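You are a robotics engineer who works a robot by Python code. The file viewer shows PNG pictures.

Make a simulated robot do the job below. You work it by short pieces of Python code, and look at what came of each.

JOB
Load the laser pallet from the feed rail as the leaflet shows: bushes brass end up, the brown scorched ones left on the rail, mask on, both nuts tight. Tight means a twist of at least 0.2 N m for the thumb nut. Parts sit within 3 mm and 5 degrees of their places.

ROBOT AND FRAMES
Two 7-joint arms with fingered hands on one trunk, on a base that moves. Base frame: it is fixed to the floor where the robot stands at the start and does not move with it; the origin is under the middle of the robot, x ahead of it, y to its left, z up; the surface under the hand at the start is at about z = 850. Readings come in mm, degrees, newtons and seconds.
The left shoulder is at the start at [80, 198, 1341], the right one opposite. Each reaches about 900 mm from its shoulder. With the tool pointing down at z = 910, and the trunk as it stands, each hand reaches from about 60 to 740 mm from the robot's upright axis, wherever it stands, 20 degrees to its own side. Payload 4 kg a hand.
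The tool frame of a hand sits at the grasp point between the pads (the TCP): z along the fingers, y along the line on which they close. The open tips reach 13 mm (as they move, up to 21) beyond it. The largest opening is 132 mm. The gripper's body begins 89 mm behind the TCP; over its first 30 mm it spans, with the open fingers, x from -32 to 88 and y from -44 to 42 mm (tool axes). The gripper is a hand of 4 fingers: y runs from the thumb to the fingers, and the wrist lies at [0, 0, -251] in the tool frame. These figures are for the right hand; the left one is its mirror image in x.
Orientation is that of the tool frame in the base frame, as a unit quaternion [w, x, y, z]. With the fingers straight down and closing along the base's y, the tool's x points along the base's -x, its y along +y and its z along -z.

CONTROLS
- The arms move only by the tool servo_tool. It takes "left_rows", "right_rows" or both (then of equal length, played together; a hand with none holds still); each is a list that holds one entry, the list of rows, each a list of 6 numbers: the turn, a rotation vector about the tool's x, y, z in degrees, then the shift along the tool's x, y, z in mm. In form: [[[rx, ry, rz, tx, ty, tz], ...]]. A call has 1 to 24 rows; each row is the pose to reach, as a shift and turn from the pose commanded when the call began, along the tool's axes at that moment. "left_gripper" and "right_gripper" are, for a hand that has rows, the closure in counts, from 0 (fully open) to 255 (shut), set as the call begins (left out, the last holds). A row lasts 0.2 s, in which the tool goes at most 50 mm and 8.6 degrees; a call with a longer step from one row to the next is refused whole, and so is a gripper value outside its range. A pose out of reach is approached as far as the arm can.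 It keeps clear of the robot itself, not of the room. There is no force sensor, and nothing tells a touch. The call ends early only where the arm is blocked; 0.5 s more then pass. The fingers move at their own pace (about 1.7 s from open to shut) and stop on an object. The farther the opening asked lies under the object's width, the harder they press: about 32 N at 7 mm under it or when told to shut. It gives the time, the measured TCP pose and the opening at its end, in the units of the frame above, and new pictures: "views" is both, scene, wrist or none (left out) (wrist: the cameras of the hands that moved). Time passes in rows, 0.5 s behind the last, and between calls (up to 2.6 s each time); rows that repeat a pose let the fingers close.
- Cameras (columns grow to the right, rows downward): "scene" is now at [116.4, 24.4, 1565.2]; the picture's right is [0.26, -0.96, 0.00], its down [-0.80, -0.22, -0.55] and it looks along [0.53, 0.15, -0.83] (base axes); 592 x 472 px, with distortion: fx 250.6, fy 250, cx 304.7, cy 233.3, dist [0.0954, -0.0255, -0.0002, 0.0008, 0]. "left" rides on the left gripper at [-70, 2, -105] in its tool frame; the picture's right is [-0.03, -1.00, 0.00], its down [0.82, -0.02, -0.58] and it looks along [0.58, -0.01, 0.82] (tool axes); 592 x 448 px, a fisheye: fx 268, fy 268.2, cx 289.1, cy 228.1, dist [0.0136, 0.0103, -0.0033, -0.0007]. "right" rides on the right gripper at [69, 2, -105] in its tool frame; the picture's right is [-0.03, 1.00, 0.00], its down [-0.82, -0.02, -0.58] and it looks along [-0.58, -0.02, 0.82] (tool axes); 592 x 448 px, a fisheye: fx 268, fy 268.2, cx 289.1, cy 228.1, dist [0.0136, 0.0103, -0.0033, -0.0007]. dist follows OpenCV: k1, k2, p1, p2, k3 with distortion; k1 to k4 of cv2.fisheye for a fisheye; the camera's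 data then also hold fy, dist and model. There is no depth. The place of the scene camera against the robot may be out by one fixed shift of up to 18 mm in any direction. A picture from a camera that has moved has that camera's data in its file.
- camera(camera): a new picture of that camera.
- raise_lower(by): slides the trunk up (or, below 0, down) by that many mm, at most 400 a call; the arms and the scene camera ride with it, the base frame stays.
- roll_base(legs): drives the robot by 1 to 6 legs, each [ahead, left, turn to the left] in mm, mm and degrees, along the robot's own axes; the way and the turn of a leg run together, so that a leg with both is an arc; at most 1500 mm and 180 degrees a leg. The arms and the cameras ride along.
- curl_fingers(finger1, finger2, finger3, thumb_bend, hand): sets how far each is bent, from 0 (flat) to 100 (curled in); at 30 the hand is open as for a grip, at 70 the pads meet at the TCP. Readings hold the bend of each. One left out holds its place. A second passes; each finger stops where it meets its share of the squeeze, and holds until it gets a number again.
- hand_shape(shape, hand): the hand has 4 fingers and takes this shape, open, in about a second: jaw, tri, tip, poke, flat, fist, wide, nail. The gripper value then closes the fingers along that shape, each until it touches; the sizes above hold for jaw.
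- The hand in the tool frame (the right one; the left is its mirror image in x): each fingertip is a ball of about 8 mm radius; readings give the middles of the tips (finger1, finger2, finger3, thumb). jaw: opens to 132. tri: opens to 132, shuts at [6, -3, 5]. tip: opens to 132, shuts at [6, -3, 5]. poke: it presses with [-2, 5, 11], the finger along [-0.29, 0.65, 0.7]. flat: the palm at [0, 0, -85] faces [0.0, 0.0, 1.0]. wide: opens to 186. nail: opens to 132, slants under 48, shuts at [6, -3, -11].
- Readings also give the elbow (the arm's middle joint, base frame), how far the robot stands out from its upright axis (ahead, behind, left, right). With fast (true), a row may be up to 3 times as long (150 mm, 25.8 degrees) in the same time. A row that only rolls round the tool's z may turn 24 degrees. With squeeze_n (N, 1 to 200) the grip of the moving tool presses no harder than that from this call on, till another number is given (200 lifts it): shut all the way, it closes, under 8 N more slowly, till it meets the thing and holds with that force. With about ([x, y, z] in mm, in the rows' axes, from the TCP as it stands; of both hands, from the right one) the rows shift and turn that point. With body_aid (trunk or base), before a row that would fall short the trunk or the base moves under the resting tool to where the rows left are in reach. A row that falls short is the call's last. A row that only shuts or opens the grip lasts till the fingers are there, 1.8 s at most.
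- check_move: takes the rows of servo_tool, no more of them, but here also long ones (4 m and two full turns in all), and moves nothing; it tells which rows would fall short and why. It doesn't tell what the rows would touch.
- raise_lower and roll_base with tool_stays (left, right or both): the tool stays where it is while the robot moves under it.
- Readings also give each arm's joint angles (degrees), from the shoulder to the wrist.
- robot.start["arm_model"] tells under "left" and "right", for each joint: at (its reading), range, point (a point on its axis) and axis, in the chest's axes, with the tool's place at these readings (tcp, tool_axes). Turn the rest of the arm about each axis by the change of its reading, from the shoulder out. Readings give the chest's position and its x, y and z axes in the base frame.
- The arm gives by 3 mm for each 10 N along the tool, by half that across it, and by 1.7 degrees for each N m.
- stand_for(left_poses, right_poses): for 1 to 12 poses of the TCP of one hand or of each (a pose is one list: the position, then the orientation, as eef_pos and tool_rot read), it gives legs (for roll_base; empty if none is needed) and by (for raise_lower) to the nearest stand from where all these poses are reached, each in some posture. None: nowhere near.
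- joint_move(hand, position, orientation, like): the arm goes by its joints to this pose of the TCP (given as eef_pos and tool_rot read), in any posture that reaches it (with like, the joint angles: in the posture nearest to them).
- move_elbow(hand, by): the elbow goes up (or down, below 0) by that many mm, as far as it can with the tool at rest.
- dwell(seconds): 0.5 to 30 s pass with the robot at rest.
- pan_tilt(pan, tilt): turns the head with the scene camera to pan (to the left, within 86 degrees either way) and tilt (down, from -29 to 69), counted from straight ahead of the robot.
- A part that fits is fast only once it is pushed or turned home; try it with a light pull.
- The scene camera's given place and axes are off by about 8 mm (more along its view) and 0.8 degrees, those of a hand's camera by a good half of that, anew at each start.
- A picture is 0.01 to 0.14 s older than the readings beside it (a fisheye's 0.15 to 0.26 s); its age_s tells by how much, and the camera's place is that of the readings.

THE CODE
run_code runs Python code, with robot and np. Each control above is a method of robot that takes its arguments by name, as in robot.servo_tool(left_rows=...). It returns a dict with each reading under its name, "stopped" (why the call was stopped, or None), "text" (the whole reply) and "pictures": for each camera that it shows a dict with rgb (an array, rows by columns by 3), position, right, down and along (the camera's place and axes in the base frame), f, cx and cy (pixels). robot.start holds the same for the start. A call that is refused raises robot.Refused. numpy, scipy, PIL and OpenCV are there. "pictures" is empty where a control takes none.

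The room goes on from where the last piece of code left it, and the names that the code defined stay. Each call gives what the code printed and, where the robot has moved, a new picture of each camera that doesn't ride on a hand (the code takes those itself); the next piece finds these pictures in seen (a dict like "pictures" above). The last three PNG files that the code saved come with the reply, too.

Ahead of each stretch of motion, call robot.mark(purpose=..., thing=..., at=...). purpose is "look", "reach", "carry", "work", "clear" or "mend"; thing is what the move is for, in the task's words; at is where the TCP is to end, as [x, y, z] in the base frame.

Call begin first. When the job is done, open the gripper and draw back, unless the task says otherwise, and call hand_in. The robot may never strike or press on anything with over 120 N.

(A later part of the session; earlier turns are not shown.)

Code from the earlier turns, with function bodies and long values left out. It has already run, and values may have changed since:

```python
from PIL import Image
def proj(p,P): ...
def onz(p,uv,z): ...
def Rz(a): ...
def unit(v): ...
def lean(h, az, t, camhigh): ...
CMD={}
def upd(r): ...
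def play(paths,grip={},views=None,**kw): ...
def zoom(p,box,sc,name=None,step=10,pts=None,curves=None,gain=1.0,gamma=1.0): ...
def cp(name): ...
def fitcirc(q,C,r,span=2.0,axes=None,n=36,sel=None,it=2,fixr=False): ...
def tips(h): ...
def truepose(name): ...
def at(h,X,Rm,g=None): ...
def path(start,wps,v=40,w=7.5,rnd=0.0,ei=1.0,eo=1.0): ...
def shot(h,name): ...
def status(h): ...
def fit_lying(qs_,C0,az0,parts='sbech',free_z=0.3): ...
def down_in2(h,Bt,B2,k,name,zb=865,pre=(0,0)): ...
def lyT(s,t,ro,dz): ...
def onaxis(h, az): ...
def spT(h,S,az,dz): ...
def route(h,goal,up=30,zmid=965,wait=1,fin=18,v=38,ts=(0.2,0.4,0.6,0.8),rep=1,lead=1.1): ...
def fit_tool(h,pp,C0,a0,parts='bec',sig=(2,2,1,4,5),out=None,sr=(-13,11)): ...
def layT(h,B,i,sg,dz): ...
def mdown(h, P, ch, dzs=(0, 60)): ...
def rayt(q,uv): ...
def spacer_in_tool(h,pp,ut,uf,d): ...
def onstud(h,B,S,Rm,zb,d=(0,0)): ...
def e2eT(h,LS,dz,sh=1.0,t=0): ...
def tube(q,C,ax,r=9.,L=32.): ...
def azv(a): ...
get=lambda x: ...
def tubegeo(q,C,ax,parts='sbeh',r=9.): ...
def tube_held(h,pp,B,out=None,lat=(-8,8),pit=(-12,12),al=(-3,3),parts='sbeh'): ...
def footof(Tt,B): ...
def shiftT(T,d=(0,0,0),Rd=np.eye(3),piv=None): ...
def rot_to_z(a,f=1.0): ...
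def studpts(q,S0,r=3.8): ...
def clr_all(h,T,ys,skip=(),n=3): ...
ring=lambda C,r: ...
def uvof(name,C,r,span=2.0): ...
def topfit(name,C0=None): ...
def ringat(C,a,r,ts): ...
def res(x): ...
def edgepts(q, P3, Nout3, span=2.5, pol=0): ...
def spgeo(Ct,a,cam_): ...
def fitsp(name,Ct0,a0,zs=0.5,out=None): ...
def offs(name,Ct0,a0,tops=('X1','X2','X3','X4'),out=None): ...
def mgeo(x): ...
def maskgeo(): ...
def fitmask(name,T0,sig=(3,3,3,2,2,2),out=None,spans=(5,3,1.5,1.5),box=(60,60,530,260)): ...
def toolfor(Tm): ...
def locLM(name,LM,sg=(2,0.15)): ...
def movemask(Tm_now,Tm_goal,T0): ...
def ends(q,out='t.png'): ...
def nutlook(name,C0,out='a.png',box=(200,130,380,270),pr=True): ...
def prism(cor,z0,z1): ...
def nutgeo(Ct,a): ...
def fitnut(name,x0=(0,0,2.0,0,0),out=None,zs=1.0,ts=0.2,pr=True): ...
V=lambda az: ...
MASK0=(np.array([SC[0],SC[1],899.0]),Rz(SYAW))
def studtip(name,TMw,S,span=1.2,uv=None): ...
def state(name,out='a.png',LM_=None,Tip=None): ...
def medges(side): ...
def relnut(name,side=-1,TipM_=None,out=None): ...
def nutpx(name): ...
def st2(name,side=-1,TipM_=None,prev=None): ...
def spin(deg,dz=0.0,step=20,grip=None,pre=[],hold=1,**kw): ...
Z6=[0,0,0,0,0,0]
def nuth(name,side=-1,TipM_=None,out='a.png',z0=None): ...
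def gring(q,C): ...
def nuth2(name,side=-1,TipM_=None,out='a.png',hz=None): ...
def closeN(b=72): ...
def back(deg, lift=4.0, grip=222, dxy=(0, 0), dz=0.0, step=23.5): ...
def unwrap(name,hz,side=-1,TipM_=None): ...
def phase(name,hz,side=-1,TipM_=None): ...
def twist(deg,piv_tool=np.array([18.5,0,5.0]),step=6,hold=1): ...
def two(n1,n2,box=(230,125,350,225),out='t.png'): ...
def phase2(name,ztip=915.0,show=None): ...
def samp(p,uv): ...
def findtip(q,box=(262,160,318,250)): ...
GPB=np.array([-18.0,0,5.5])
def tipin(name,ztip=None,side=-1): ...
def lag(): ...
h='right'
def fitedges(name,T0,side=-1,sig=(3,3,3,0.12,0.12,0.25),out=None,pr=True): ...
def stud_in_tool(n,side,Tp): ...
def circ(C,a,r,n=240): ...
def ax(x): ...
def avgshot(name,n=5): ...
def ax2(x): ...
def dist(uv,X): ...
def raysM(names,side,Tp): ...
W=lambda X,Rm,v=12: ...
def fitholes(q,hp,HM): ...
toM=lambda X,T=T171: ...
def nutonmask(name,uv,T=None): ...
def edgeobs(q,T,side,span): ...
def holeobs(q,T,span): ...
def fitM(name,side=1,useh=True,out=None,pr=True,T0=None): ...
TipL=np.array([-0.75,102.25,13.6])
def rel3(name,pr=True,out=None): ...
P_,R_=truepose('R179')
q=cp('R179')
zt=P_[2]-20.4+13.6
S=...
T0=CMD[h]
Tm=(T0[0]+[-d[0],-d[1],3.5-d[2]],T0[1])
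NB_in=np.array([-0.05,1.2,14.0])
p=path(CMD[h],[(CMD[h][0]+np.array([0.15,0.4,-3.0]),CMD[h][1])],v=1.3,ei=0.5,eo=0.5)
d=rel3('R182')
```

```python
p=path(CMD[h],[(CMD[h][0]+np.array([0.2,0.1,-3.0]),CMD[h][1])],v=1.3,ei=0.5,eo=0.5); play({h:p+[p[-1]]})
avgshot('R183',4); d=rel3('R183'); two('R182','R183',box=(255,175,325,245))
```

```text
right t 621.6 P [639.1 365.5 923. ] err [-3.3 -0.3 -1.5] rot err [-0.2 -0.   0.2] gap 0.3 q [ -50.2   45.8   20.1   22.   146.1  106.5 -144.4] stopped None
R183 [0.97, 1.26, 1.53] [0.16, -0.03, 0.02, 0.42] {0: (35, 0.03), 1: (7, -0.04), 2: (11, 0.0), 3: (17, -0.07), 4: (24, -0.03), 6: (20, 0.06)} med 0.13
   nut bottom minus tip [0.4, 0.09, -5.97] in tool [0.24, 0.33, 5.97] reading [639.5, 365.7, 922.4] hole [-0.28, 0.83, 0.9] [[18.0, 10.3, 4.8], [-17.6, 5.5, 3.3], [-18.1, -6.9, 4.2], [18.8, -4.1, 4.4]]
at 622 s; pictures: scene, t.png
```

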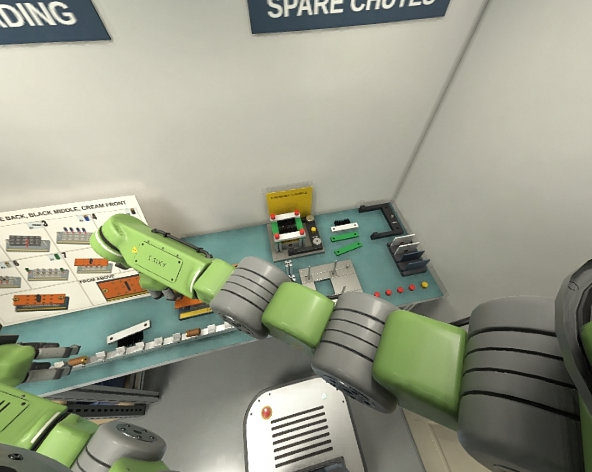

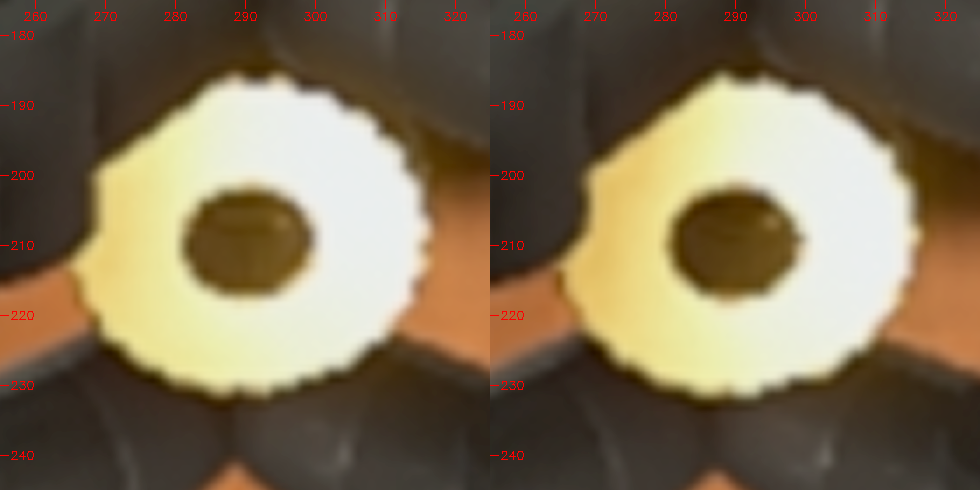

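```python
def spin2(deg,dz=0.0,xy=(0,0),step=20,hold=1,**kw):
    n=int(np.ceil(abs(deg)/step)); w=np.ones(n+1); w[0]=w[-1]=0.5; f=np.cumsum(w)/w.sum(); x,y=map(float,xy)
    rows=([[0,0,0,x,y,0]] if (x or y) else [])+[[0,0,float(deg*t),x,y,float(dz*t)] for t in f]; rows+=[rows[-1]]*hold
    r=robot.servo_tool(right_rows=[rows],**kw); upd(r); T0=CMD['right']; CMD['right']=(T0[0]+T0[1]@np.array([x,y,dz]),T0[1]@Rz(deg))
    if r['stopped']: print('STOPPED',r['stopped'],r['text'][:400])
    status('right'); return r
robot.mark(purpose='work',thing='second thumb nut',at=[640.0,365.0,915.0])
spin2(306,1.2,(-0.2,0.6),step=18); print(tips(h).tolist())
avgshot('R184',4); d=rel3('R184',out='b.png'); two('R183','R184',box=(255,175,325,245))
```

```text
right t 626.2 P [639.8 363.7 923.3] err [-3.1 -1.7 -0. ] rot err [-0.2 -0.1 -0.1] gap 0.3 q [-50.2  52.3  -2.   43.  142.  114.1 157.8] stopped None
[[17.8, 9.4, 5.6], [-17.7, 8.5, 3.6], [-17.8, -3.8, 2.9], [18.9, -4.7, 4.8]]
R184 [1.17, -0.2, 1.68] [0.81, 0.06, 0.42, 0.55] {1: (45, -0.19), 2: (18, 0.19), 7: (24, -0.06), 8: (24, 0.02)} med 0.25
   nut bottom minus tip [1.3, 0.71, -7.42] in tool [-0.1, 1.48, 7.42] reading [640.0, 363.7, 922.3] hole [1.23, 0.43, 0.9] [[17.8, 9.4, 5.6], [-17.7, 8.5, 3.6], [-17.8, -3.8, 2.9], [18.9, -4.7, 4.8]]
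at 626 s; pictures: scene, b.png, t.png
```

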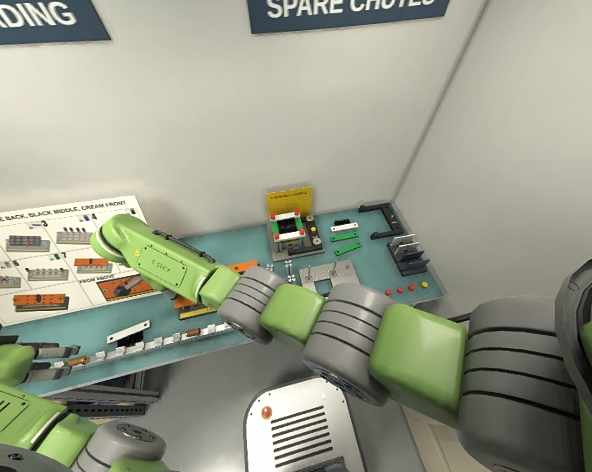

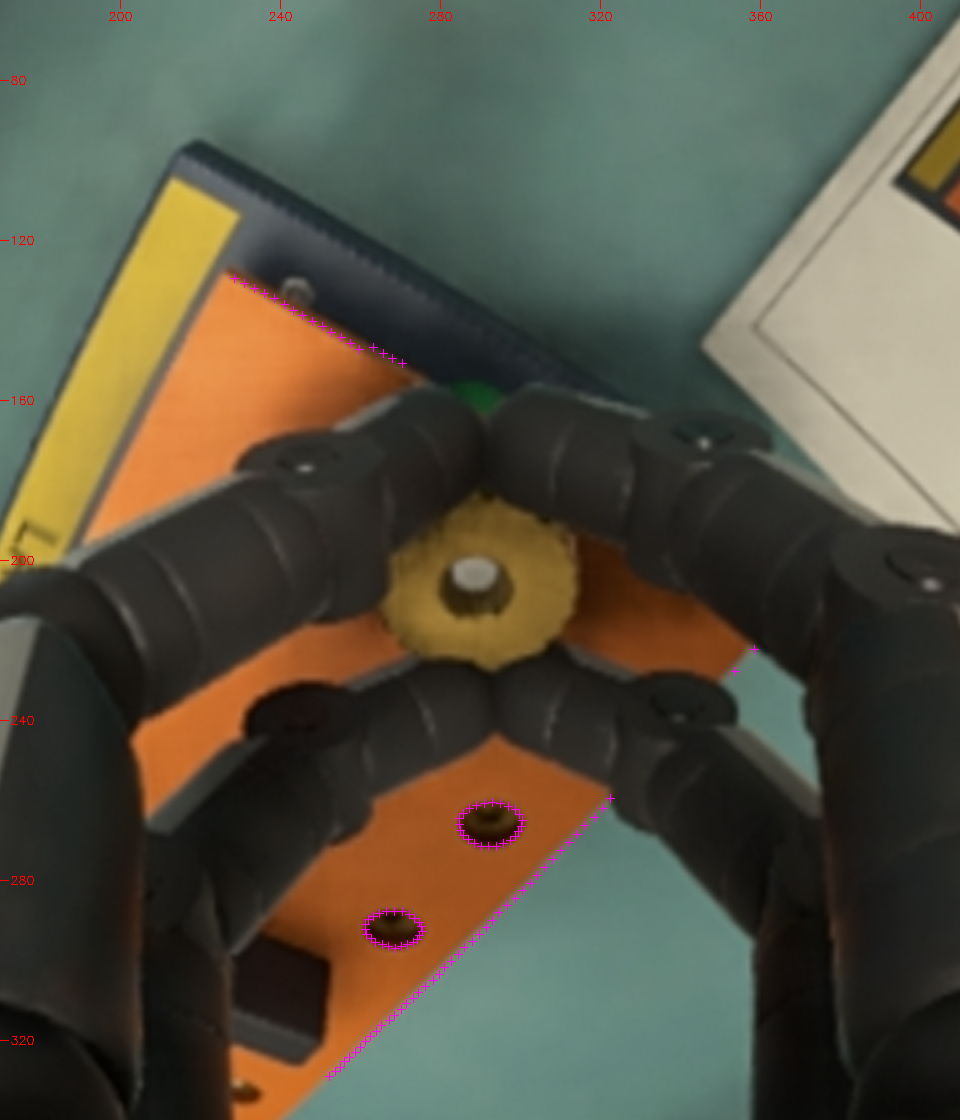

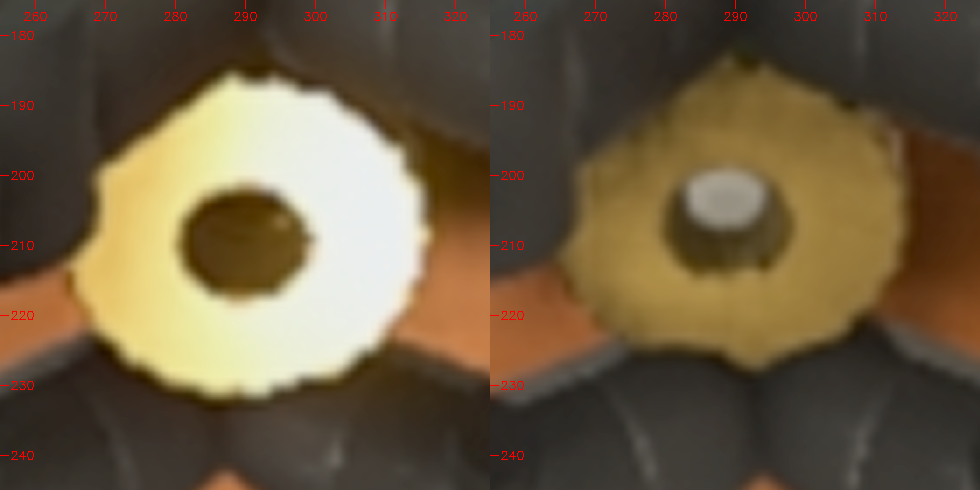

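```python
def back2(deg,dz=0.0,dxy=(0,0),grip=220,step=23.5,lift=0.0):
    T0=CMD['right']; n=int(np.ceil(abs(deg)/step)); w=np.ones(n+1); w[0]=w[-1]=0.5; f=np.cumsum(w)/w.sum(); e=T0[1].T@np.array([dxy[0],dxy[1],0.])
    rows=[Z6,[0,0,0,0,0,-lift]]+[[0,0,float(-deg*t),0,0,-lift] for t in f]+[[0,0,float(-deg),float(e[0]),float(e[1]),float(dz)]]*2
    r=robot.servo_tool(right_rows=[rows],right_gripper=grip); upd(r); CMD['right']=(T0[0]+T0[1]@np.array([e[0],e[1],dz]),T0[1]@Rz(-deg))
    if r['stopped']: print('STOPPED',r['stopped'],r['text'][:400])
    status('right')
def nh(name,out='a.png',take=True,hz=None):
    if take: avgshot(name,3)
    T=fitM(name,pr=False); q=cp(name); P_,R_=truepose(name); S=T[0]+T[1]@TipL
    best=None
    for z in (np.arange(-1,6,1.) if hz is None else hz+np.array([-1,-0.5,0,0.5])):
        c=fitcirc(q,S+[0,0,z],13.05,span=1.0,fixr=True,it=3,n=72)
        a=np.linspace(0,6.283,48,endpoint=False); n=np.c_[np.cos(a),np.sin(a),0*a]
        sc=np.percentile(np.linalg.norm(samp(q,proj(q,c[0]+13.65*n)).astype(float)-samp(q,proj(q,c[0]+12.45*n)),axis=1),35)
        if best is None or sc>best[0]: best=(sc,c)
    C=best[1][0]; Hc=fitcirc(q,C,4.75,span=0.7,fixr=True,it=3)[0]
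    d=unit(C-q['position']); t=((S-q['position'])[:2]@d[:2])/(d[:2]@d[:2]); X=q['position']+t*d
    S2=fitcirc(q,S,2.9,span=0.9,it=3,fixr=True,sel=np.degrees(np.arctan2(d[1],d[0]))+np.arange(-100,101,10))[0]; t2=((S2-q['position'])[:2]@d[:2])/(d[:2]@d[:2]); X2=q['position']+t2*d
    print(name,'nut top above tip: by mask %.2f, by tip %.2f'%(X[2]-S[2],X2[2]-S2[2]),'TCP-tip',(P_-S2).round(2).tolist(),'TCP above nut %.1f'%(P_[2]-X2[2]),'px',proj(q,np.array([C,S2])).round(1).tolist())
    if out: zoom(q,(245,165,335,250),7,out,gamma=0.7,pts=proj(q,np.vstack([ring(X2,13.05),ring(S2,2.9)])))
    return X2[2]-S2[2],P_-S2
nh('R184',take=False,out=None)
back2(312,dz=1.8); hz,e=nh('R185'); print(tips(h).tolist())
```

```text
R184 nut top above tip: by mask 3.62, by tip 4.52 TCP-tip [0.04, -0.67, 6.58] TCP above nut 2.1 px [[289.1, 207.3], [288.6, 202.9]]
right t 631.1 P [638.8 365.4 917.9] err [-4.1 -0.  -3.6] rot err [-0.2  0.   0. ] gap 18.7 q [ -50.3   46.2   21.2   18.7  147.1  104.1 -149.2] stopped None
R185 nut top above tip: by mask 4.68, by tip 4.16 TCP-tip [-0.71, 0.51, 3.62] TCP above nut -0.5 px [[289.8, 211.5], [289.6, 207.2]]
[[18.1, 17.2, 5.0], [-17.5, 17.4, 5.4], [-17.8, -16.9, 5.5], [17.9, -15.7, 5.7]]
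at 631 s; pictures: scene, a.png
```

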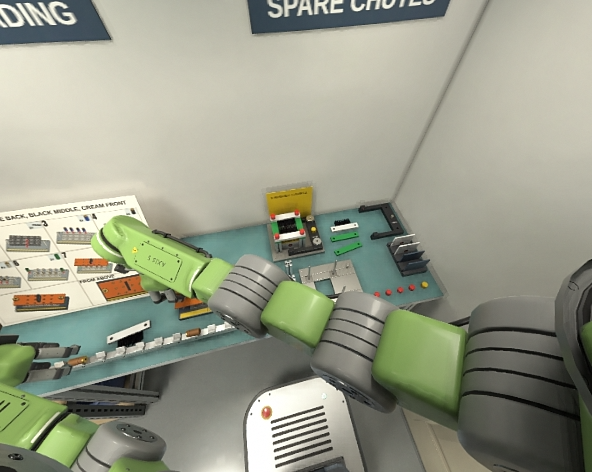

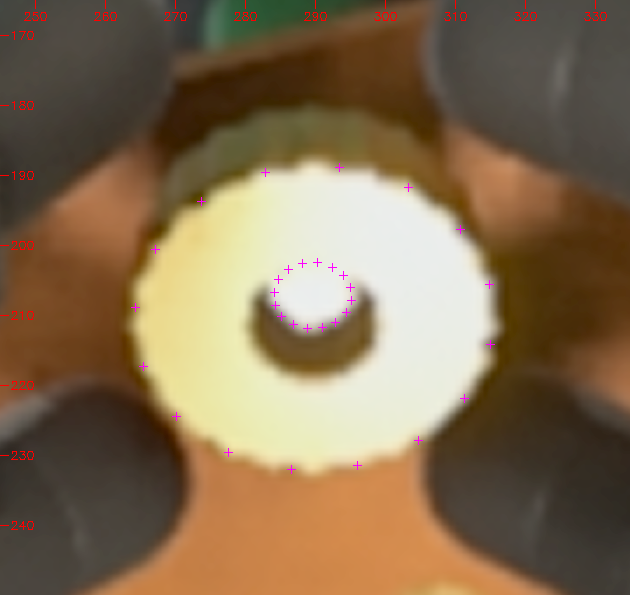

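```python
closeN(72); spin2(312,1.4,step=20,hold=0); print(tips(h).tolist()); nh('R186',out='b.png')
back2(312,dz=-0.7); hz,e=nh('R187'); print(tips(h).tolist())
```

```text
right t 636.4 P [640.4 364.7 917. ] err [-2.5 -0.7 -3.1] rot err [-0.4 -0.   0.5] gap 0.0 q [-50.1  52.6  -2.   41.7 142.8 112.9 158. ] stopped None
[[18.1, 7.9, 3.7], [-18.1, 5.1, 3.0], [-17.6, -8.6, 4.0], [18.2, -4.3, 4.4]]
R186 nut top above tip: by mask 2.83, by tip 3.68 TCP-tip [0.17, -0.92, 2.58] TCP above nut -1.1 px [[288.8, 210.1], [288.8, 206.3]]
right t 640.3 P [639.5 365.7 920.3] err [-3.4  0.3 -0.5] rot err [-0.  -0.2  0.3] gap 18.1 q [ -50.2   46.4   20.4   19.9  147.   104.6 -149.7] stopped None
R187 nut top above tip: by mask 3.68, by tip 3.33 TCP-tip [-0.84, 0.43, 3.67] TCP above nut 0.3 px [[290.2, 210.4], [289.8, 207.0]]
[[18.0, 17.1, 4.7], [-17.6, 17.5, 4.9], [-17.9, -16.7, 4.8], [19.1, -16.8, 4.6]]
at 640 s; pictures: scene, b.png, a.png
```

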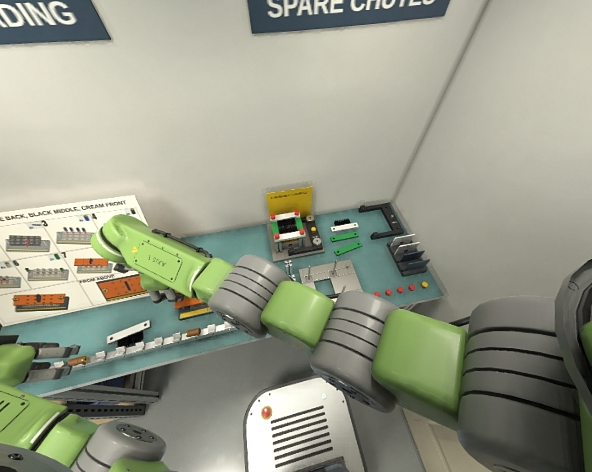

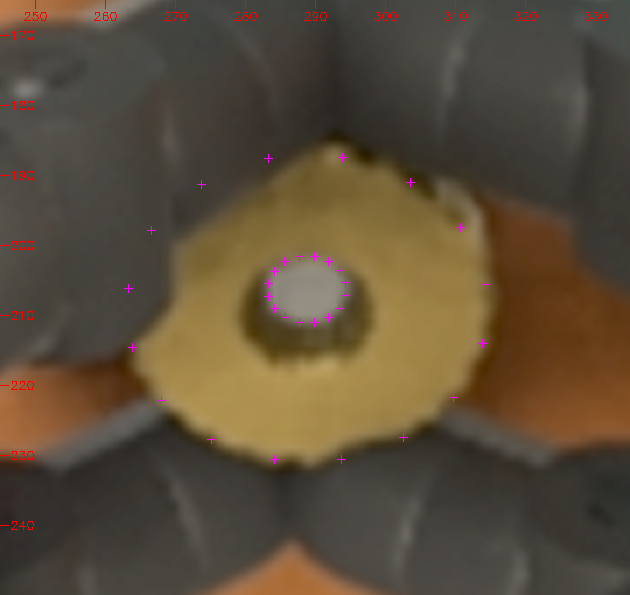

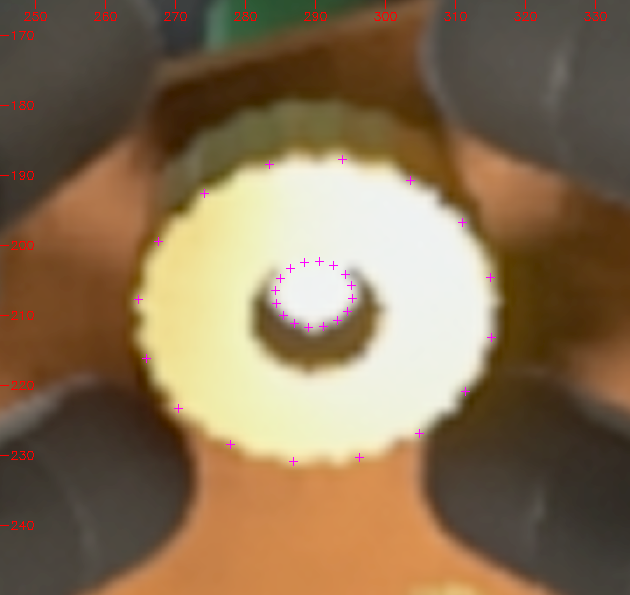

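```python
closeN(72); spin2(312,0.9,step=20,hold=0); nh('R188',out=None,hz=2.5)
back2(312,dz=-0.2); hz,e=nh('R189',out='b.png',hz=2.5)
if 1.9<hz<3.0 and -1<e[2]-hz<2 and np.hypot(*e[:2])<2:
    closeN(72); spin2(312,0.9,step=20,hold=0); nh('R190',out=None,hz=1.7)
    back2(312,dz=-0.2); hz,e=nh('R191',hz=1.7)
```

```text
right t 645.5 P [640.7 364.2 917.1] err [-2.2 -1.2 -2.8] rot err [-0.3  0.2 -0.1] gap 0.1 q [-50.1  53.2  -2.1  40.6 143.2 112.1 159. ] stopped None
R188 nut top above tip: by mask 1.57, by tip 1.88 TCP-tip [15.56, -8.62, -19.33] TCP above nut -21.2 px [[267.1, 205.2], [268.3, 203.0]]
right t 649.8 P [640.4 365.8 919.2] err [-2.5  0.4 -0.9] rot err [-0.2  0.1  0. ] gap 17.5 q [ -50.1   47.5   19.3   19.2  147.3  104.2 -149.3] stopped None
R189 nut top above tip: by mask 2.78, by tip 2.14 TCP-tip [-0.03, 1.22, 4.14] TCP above nut 2.0 px [[288.6, 210.3], [288.7, 208.1]]
right t 654.9 P [641.9 365.4 917.2] err [-1. -0. -2.] rot err [-0.3  0.  -0.1] gap 0.0 q [-50.1  53.5  -2.7  40.9 143.2 112.  158.9] stopped None
R190 nut top above tip: by mask 0.98, by tip -1.19 TCP-tip [3.52, 1.31, 0.55] TCP above nut 1.7 px [[284.3, 207.4], [280.9, 208.5]]
right t 659.0 P [640.1 365.2 916.8] err [-2.8 -0.2 -2.6] rot err [-0.4 -0.   0.2] gap 19.4 q [ -50.2   47.1   20.7   17.5  147.6  103.2 -149.1] stopped None
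R191 nut top above tip: by mask 1.67, by tip 1.13 TCP-tip [-0.56, 0.74, 3.23] TCP above nut 2.1 px [[289.8, 209.2], [289.5, 208.1]]
at 659 s; pictures: scene, b.png, a.png
```

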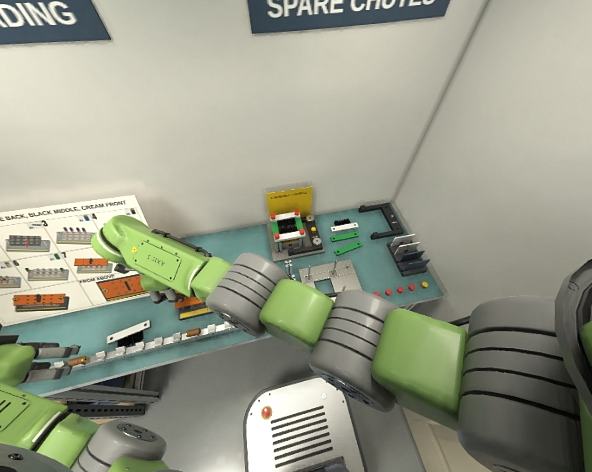

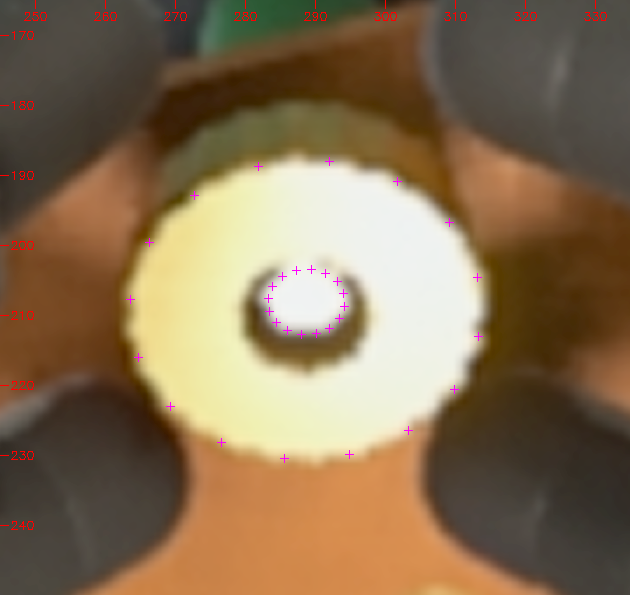

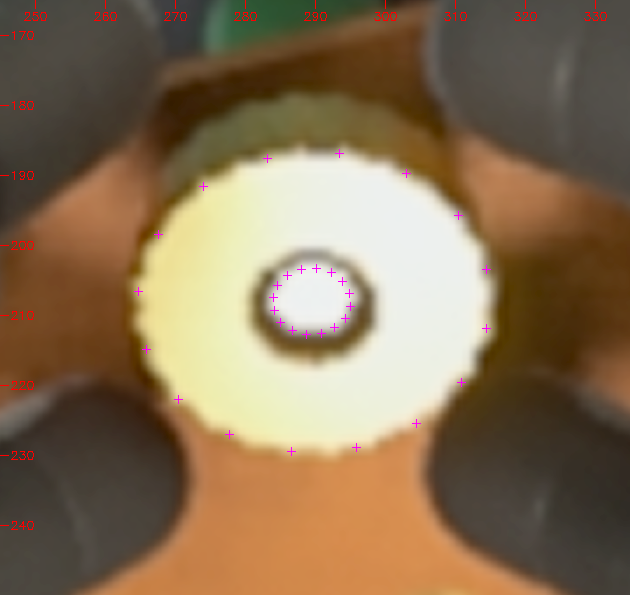

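```python
closeN(72); spin2(312,1.2,step=20,hold=0); shot(h,'R192'); print(tips(h).tolist(),lag())
back2(312,dz=-0.2); hz,e=nh('R193',hz=0.6); two('R191','R193',box=(255,175,325,245))
```

```text
right t 664.0 P [641.4 365.8 917.2] err [-1.5  0.4 -1. ] rot err [-0.3  0.2  0.1] gap 0.0 q [-50.1  53.4  -2.5  40.5 143.4 112.  158.7] stopped None
[[18.1, 7.6, 4.2], [-18.1, 8.4, 3.8], [-17.7, -5.0, 3.1], [18.9, -7.2, 4.0]] 0.050540007751958674
right t 668.1 P [641.5 365.9 917.4] err [-1.4  0.5 -1. ] rot err [-0.3 -0.1  0.3] gap 18.6 q [ -50.2   47.2   20.9   17.   147.7  102.8 -148.9] stopped None
R193 nut top above tip: by mask 0.50, by tip -0.10 TCP-tip [-0.6, 1.71, 1.35] TCP above nut 1.5 px [[290.1, 211.4], [290.1, 211.5]]
at 668 s; pictures: scene, a.png, t.png
```

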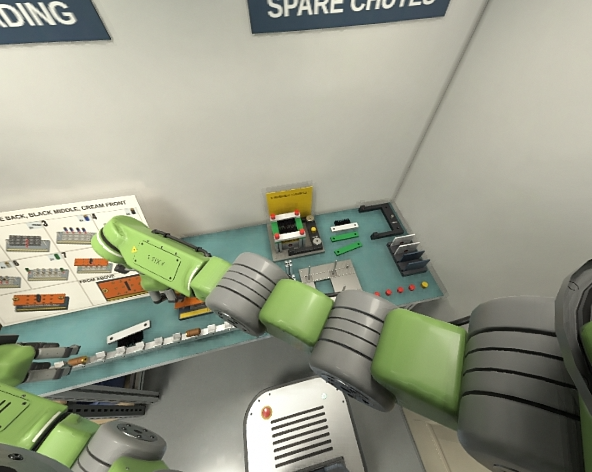

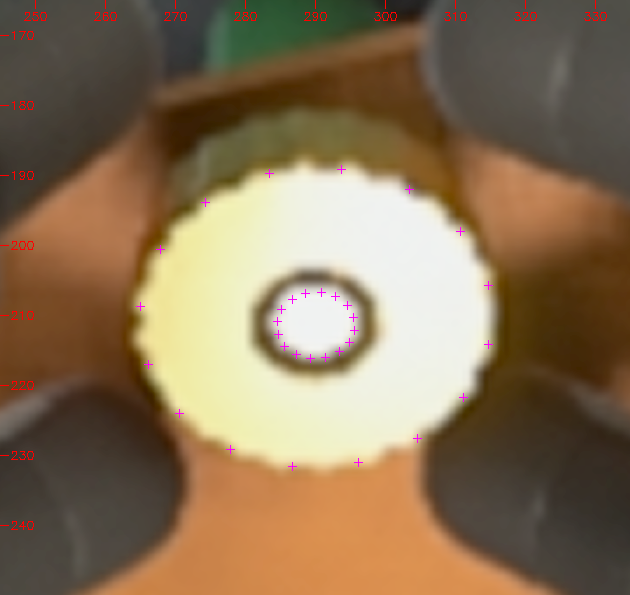

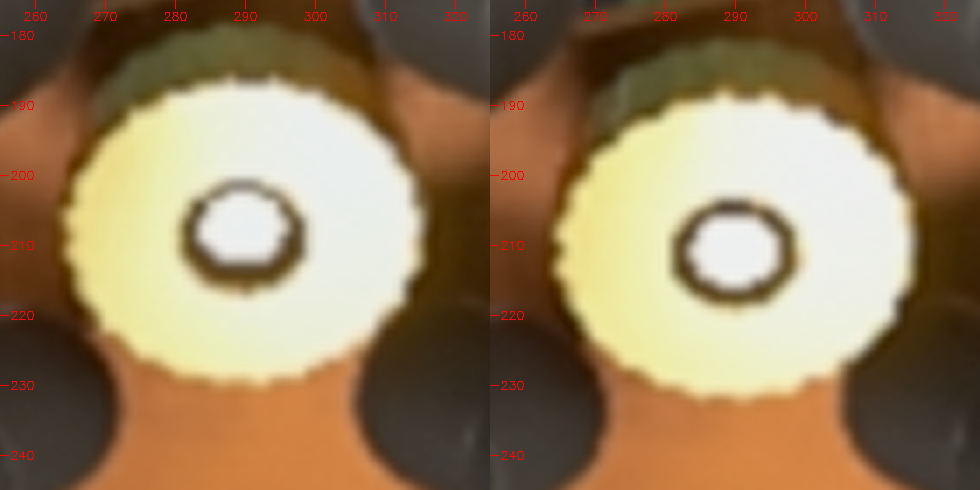

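```python
closeN(72); shot(h,'R194'); l0=lag()
spin2(190,0.0,(-0.6,0.3),step=16,hold=0); print(tips(h).tolist(),l0,lag()); avgshot('R195',3)
q=cp('R195'); zoom(q,(245,165,335,250),8,'a.png',gamma=0.7); Image.fromarray(q['rgb']).resize((1184,896)).save('b.png')
print(phase2('R195',ztip=truepose('R195')[0][2]-1.0))
```

```text
right t 672.7 P [640.2 364.4 916.8] err [-2.9 -0.4 -1.6] rot err [-0.1  0.1  0.2] gap 0.0 q [-50.   49.7   5.1  36.5 143.9 111.2  36.9] stopped None
[[17.9, 5.0, 2.6], [-18.0, 7.2, 5.7], [-17.5, -3.9, 2.7], [19.2, -7.8, 5.9]] 0.19217009696945198 0.17261473197085123
(-28, 19.6, [(44, 8.2), (-44, 16.6), (46, 3.0), (-126, 5.7), (-26, 0.3), (-23, 0.8), (-104, 0.6), (-100, 0.1)], [267.0, 249.0], 13.32)
at 673 s; pictures: scene, a.png, b.png
```

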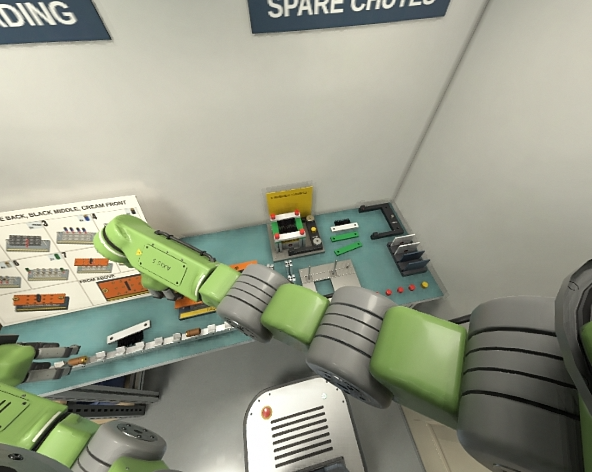

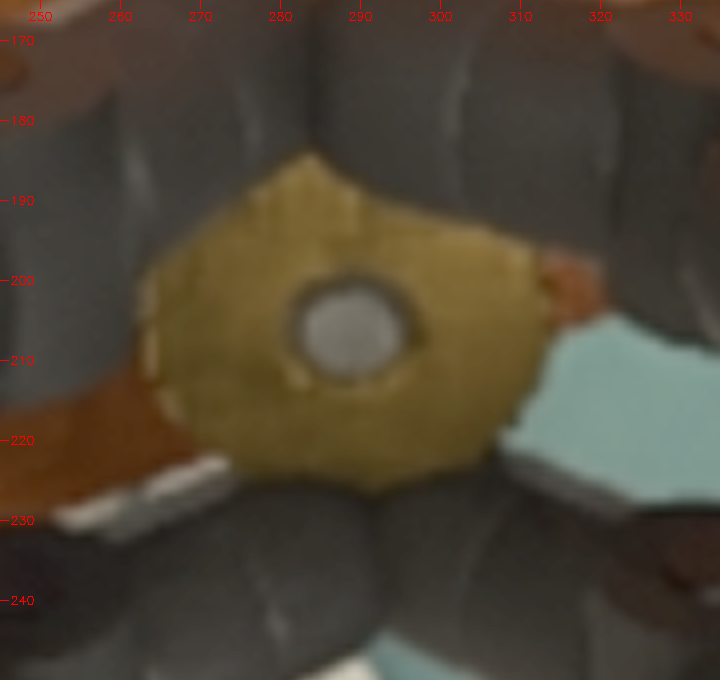

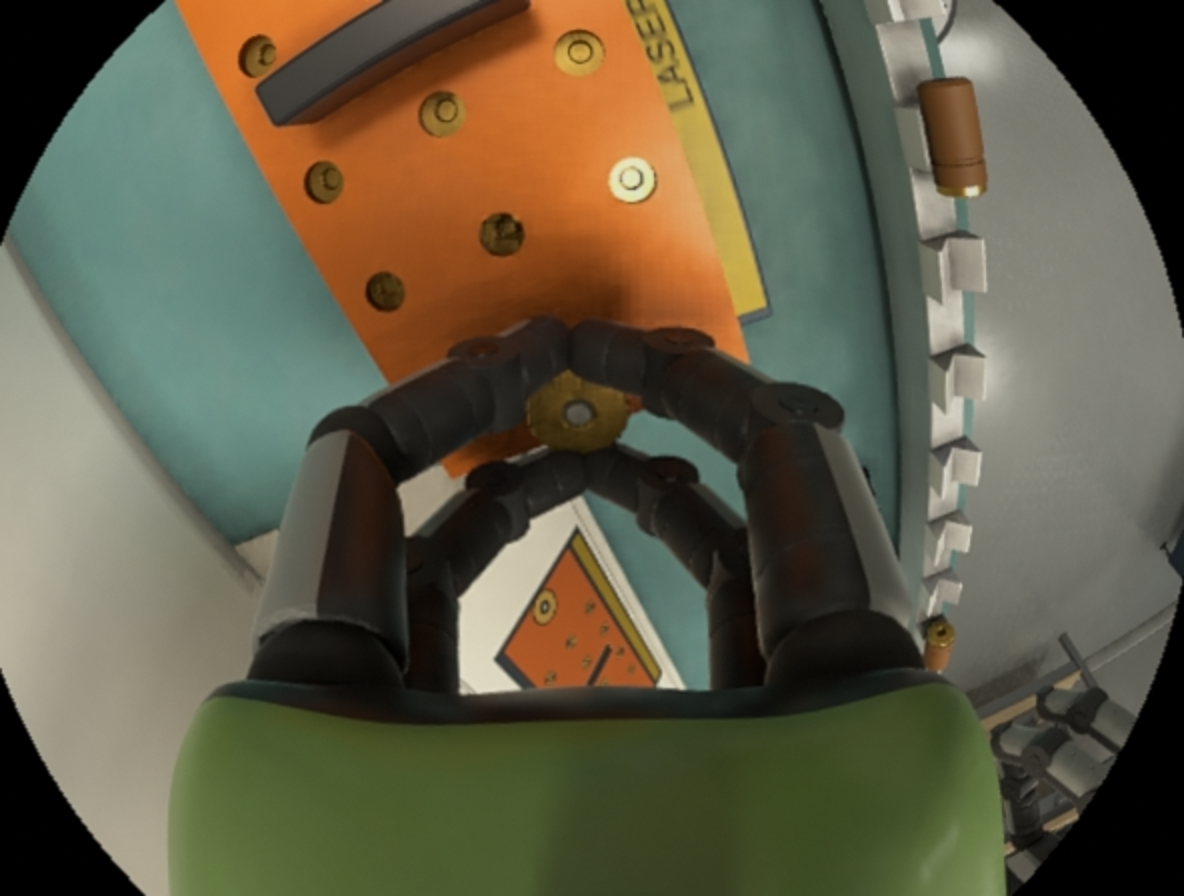

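```python
T0=CMD[h]; azc=np.degrees(np.arctan2(T0[1][1,0],T0[1][0,0]))%360; print('cam az',azc)
Gc=T0[0]+T0[1]@np.array([0,0.3,7.9])
Tp=at(h,Gc,lean(h,azc+180,3,True),GPB)
print(clr_all(h,(Tp[0]-[2.5,0,1.6],Tp[1]),(25,25,25,25),n=4))
p=[T0,T0]+path(T0,[(Tp[0]+[0,0,1.5],Tp[1]),Tp+(2,)],v=7,ei=1,eo=1)+[Tp]
play({h:p},grip={h:188},squeeze_n=32); print(tips(h).tolist(),'lag',lag()); avgshot('R196',3)
q=cp('R196'); P_,R_=truepose('R196'); T=fitM('R196',out='b.png'); S=T[0]+T[1]@TipL; print('tip in tool by mask',(R_.T@(S-P_)).round(2),proj(q,S[None]))
two('R140','R196',box=(235,185,345,285))
```

```text
cam az 246.0
[(2.3, 'mask', 'f22'), (8.7, 'Y4', 'th2'), (13.0, 'sp1', 'f32'), (13.2, 'tL', 'f32')]
right t 674.8 P [634.1 348.3 915.7] err [-1.5 -0.5 -1.2] rot err [-0.1  0.1  0.1] gap 34.8 q [-49.9  47.6   7.2  37.1 140.3 116.2  34.2] stopped None
[[18.4, 25.8, 5.4], [-17.9, 26.3, 4.9], [-17.8, -26.6, 5.2], [18.6, -25.2, 5.6]] lag 0.07667420426219866
R196 [0.12, -0.53, 1.31] [-0.28, -1.15, -0.13, 0.64] {0: (12, -0.45), 1: (44, 0.06), 2: (11, 0.89), 3: (15, -0.1), 5: (17, -0.16), 7: (12, -0.24), 8: (17, 0.38)} med 0.23
tip in tool by mask [-16.1   1.4   1.1] [[291.2 234.4]]
at 675 s; pictures: scene, b.png, t.png
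```

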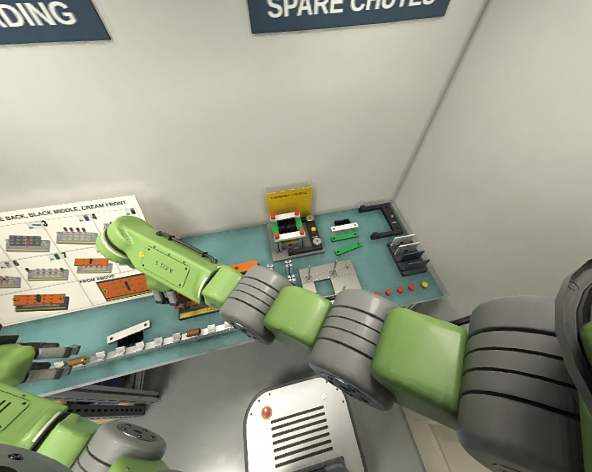

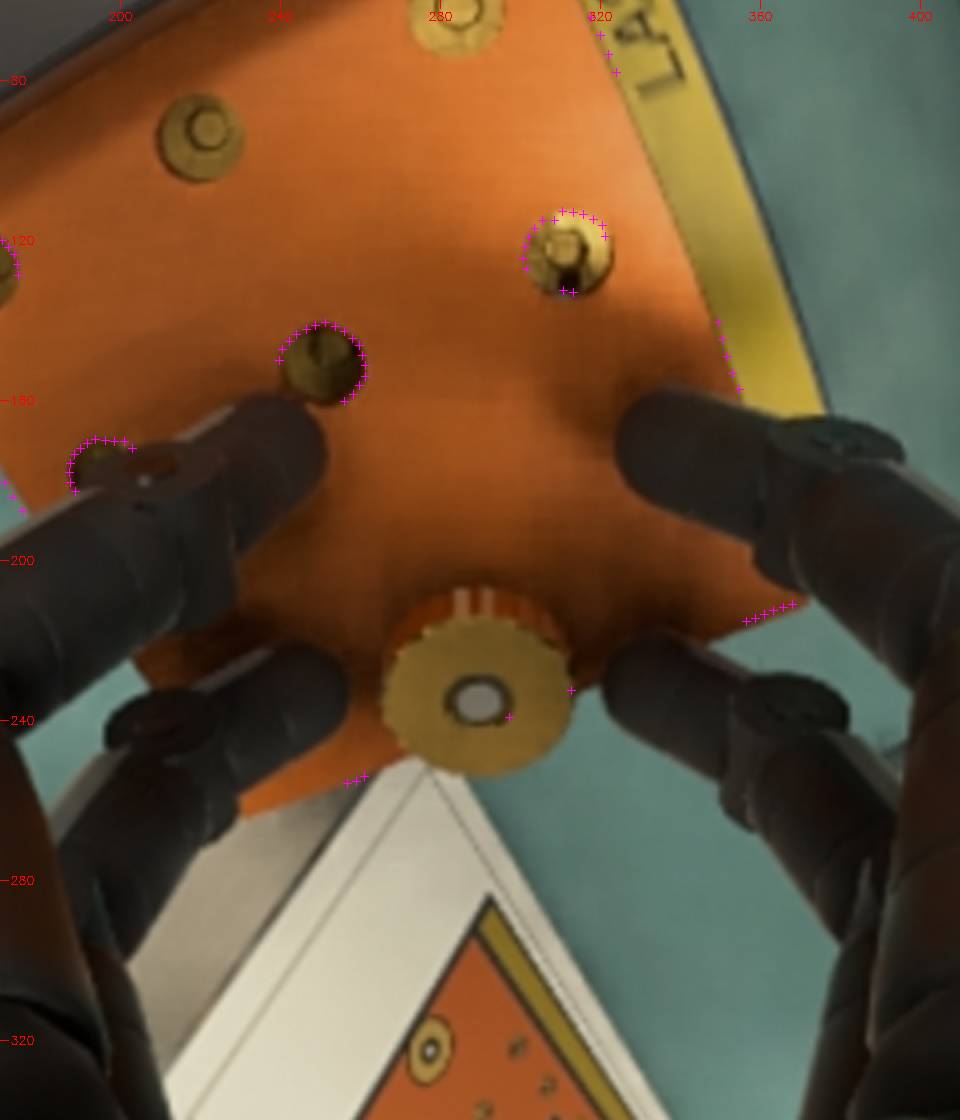

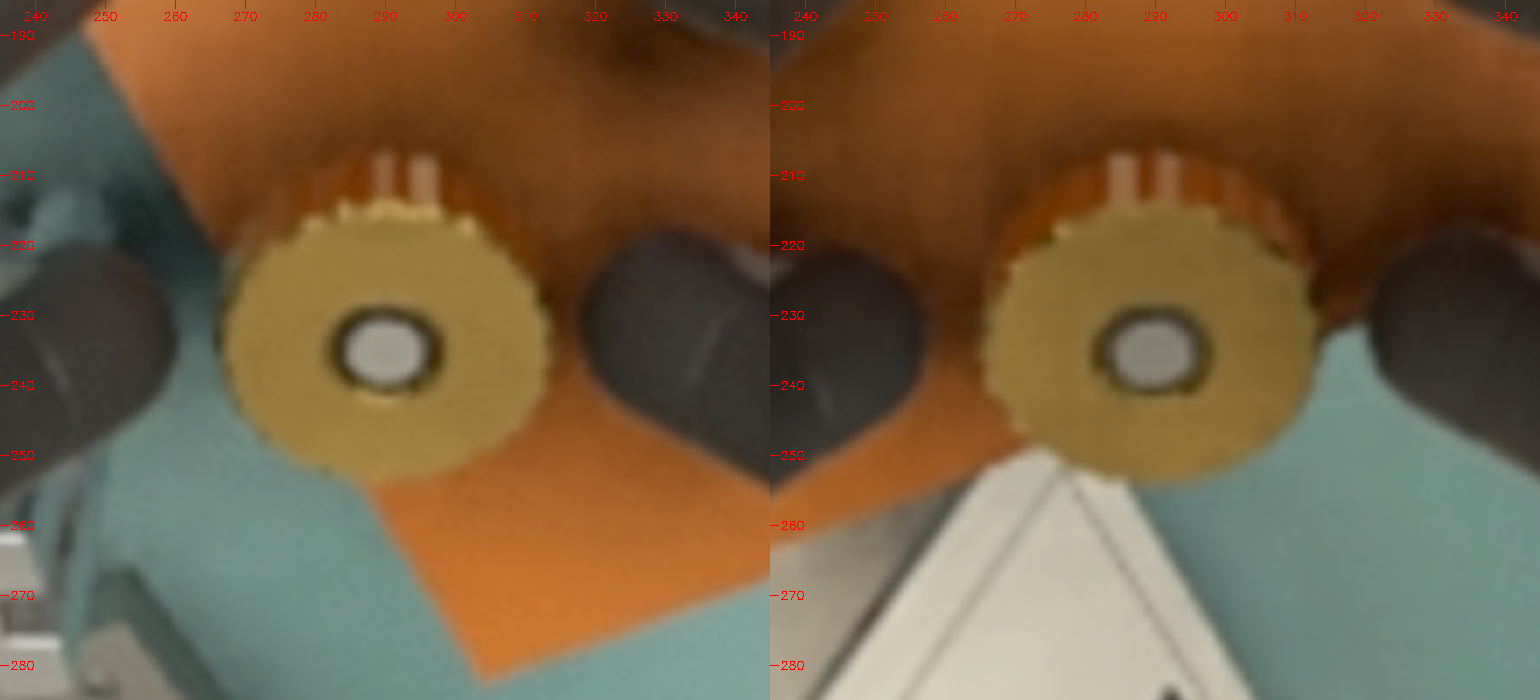

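```python
def ph(name):
    q=cp(name); P_,R_=truepose(name); zt=(P_+R_@[-18,0,1.2])[2]; return phase2(name,ztip=zt)
print(ph('R196'))
upd(robot.curl_fingers(finger2=70,finger3=70,hand=h)); print(tips(h).tolist(),'lag',round(lag(),2)); avgshot('R197',3); print(ph('R197'))
for i in range(2):
    twist(7,piv_tool=np.array([-17.7,0.3,5]),step=3.5); n='R%d'%(198+i); avgshot(n,3); print(ph(n))
two('R197','R199',box=(235,185,345,285))
```

```text
(-88, 18.2, [(-96, 5.8), (-15, 2.8), (-103, 0.8), (-87, 2.6), (86, 1.5), (-50, 7.6), (167, 4.5), (-110, 5.5)], [290.0, 235.0], 13.27)
[[18.4, 25.8, 5.4], [-18.1, 16.7, 9.5], [-17.5, -19.6, 8.8], [18.6, -25.2, 5.6]] lag 0.32
(-72, 20.4, [(-118, 8.1), (25, 2.8), (-58, 3.5), (14, 1.6), (-139, 1.9), (-54, 6.0), (-83, 5.6), (24, 1.6)], [285.0, 231.0], 12.96)
right t 676.9 P [630.  349.7 918.7] err [-3.7 -0.   1.8] rot err [ 0.4 -0.   0.5] gap 36.0 q [-49.9  47.8   6.8  37.6 140.7 116.7  40.6] stopped None
  roll lag 0.48 [[18.4, 25.8, 5.4], [-17.4, 16.6, 9.6], [-17.5, -19.6, 8.8], [18.6, -25.2, 5.6]]
(21, 12.1, [(-59, 3.3), (-67, 2.9), (175, 0.7), (87, 2.4), (67, 4.2), (35, 8.5), (-43, 3.1), (154, 2.0)], [286.0, 231.0], 13.01)
right t 677.8 P [629.7 351.4 920.8] err [-2.2  0.5  3.9] rot err [ 0.3 -0.2  0.6] gap 36.0 q [-50.1  47.4   6.8  38.7 140.4 117.6  47.2] stopped None
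  roll lag 0.62 [[18.4, 25.8, 5.4], [-17.6, 17.0, 10.2], [-17.5, -19.6, 8.8], [18.6, -25.2, 5.6]]
(-2, 27.2, [(-62, 2.2), (-65, 3.3), (-86, 2.1), (45, 2.4), (13, 11.0), (15, 5.4), (18, 5.3), (-39, 2.6)], [286.0, 231.0], 12.73)
at 678 s; pictures: scene, t.png
```

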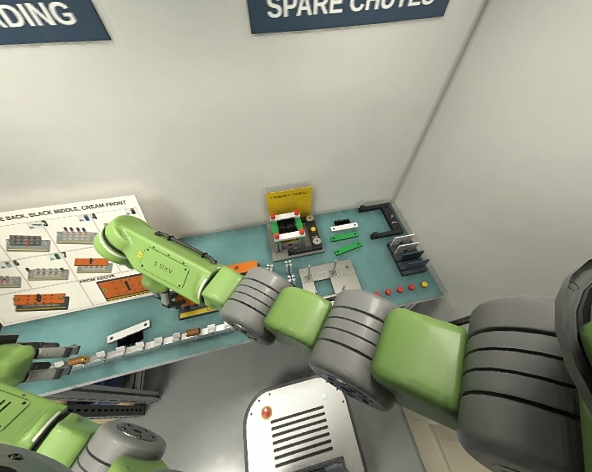

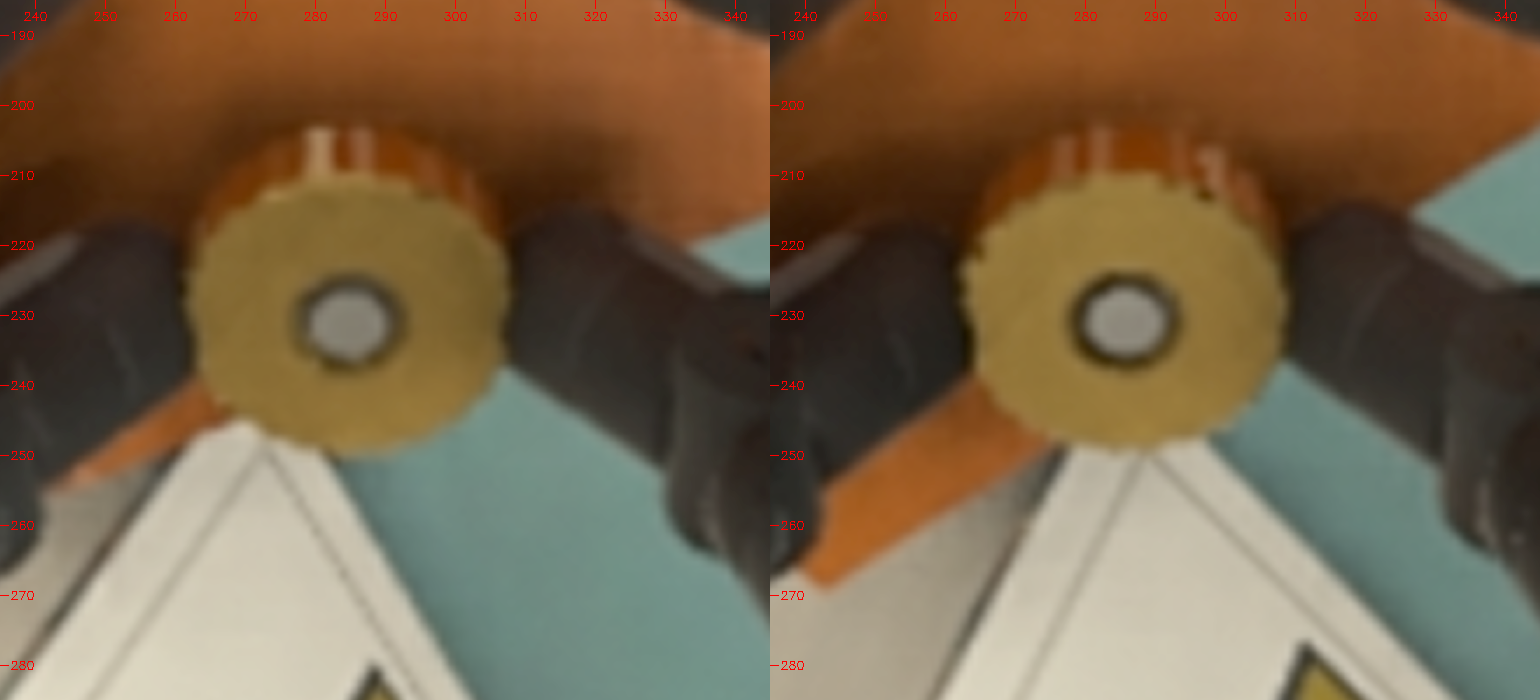

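```python
for i in range(2):
    twist(7,piv_tool=np.array([-17.7,0.3,5]),step=3.5); n='R%d'%(200+i); avgshot(n,3); print(ph(n))
two('R199','R201',box=(235,185,345,285))
```

```text
right t 678.6 P [627.3 352.9 920.4] err [-3.   0.6  3.5] rot err [0.2 0.3 0.4] gap 36.0 q [-49.9  47.9   6.   38.9 141.  117.7  54.2] stopped None
  roll lag 0.42 [[18.4, 25.8, 5.4], [-17.7, 17.4, 9.8], [-17.2, -20.6, 9.2], [18.6, -25.2, 5.6]]
(-5, 28.9, [(-5, 4.2), (-41, 2.4), (-55, 2.5), (-25, 2.5), (21, 10.0), (17, 4.2), (-9, 2.3), (-30, 4.1)], [286.0, 232.0], 12.63)
right t 679.3 P [625.8 354.4 920. ] err [-3.1  0.6  3.1] rot err [ 0.2 -0.   0.7] gap 36.0 q [-50.1  48.3   5.3  39.1 141.3 117.5  61.3] stopped None
  roll lag 0.68 [[18.4, 25.8, 5.4], [-17.8, 17.7, 10.0], [-17.2, -20.6, 9.2], [18.6, -25.2, 5.6]]
(19, 27.1, [(-7, 7.0), (-18, 4.1), (47, 1.1), (-28, 4.2), (59, 4.7), (69, 4.4), (24, 3.6), (39, 4.0)], [286.0, 233.0], 12.67)
at 679 s; pictures: scene, t.png
```

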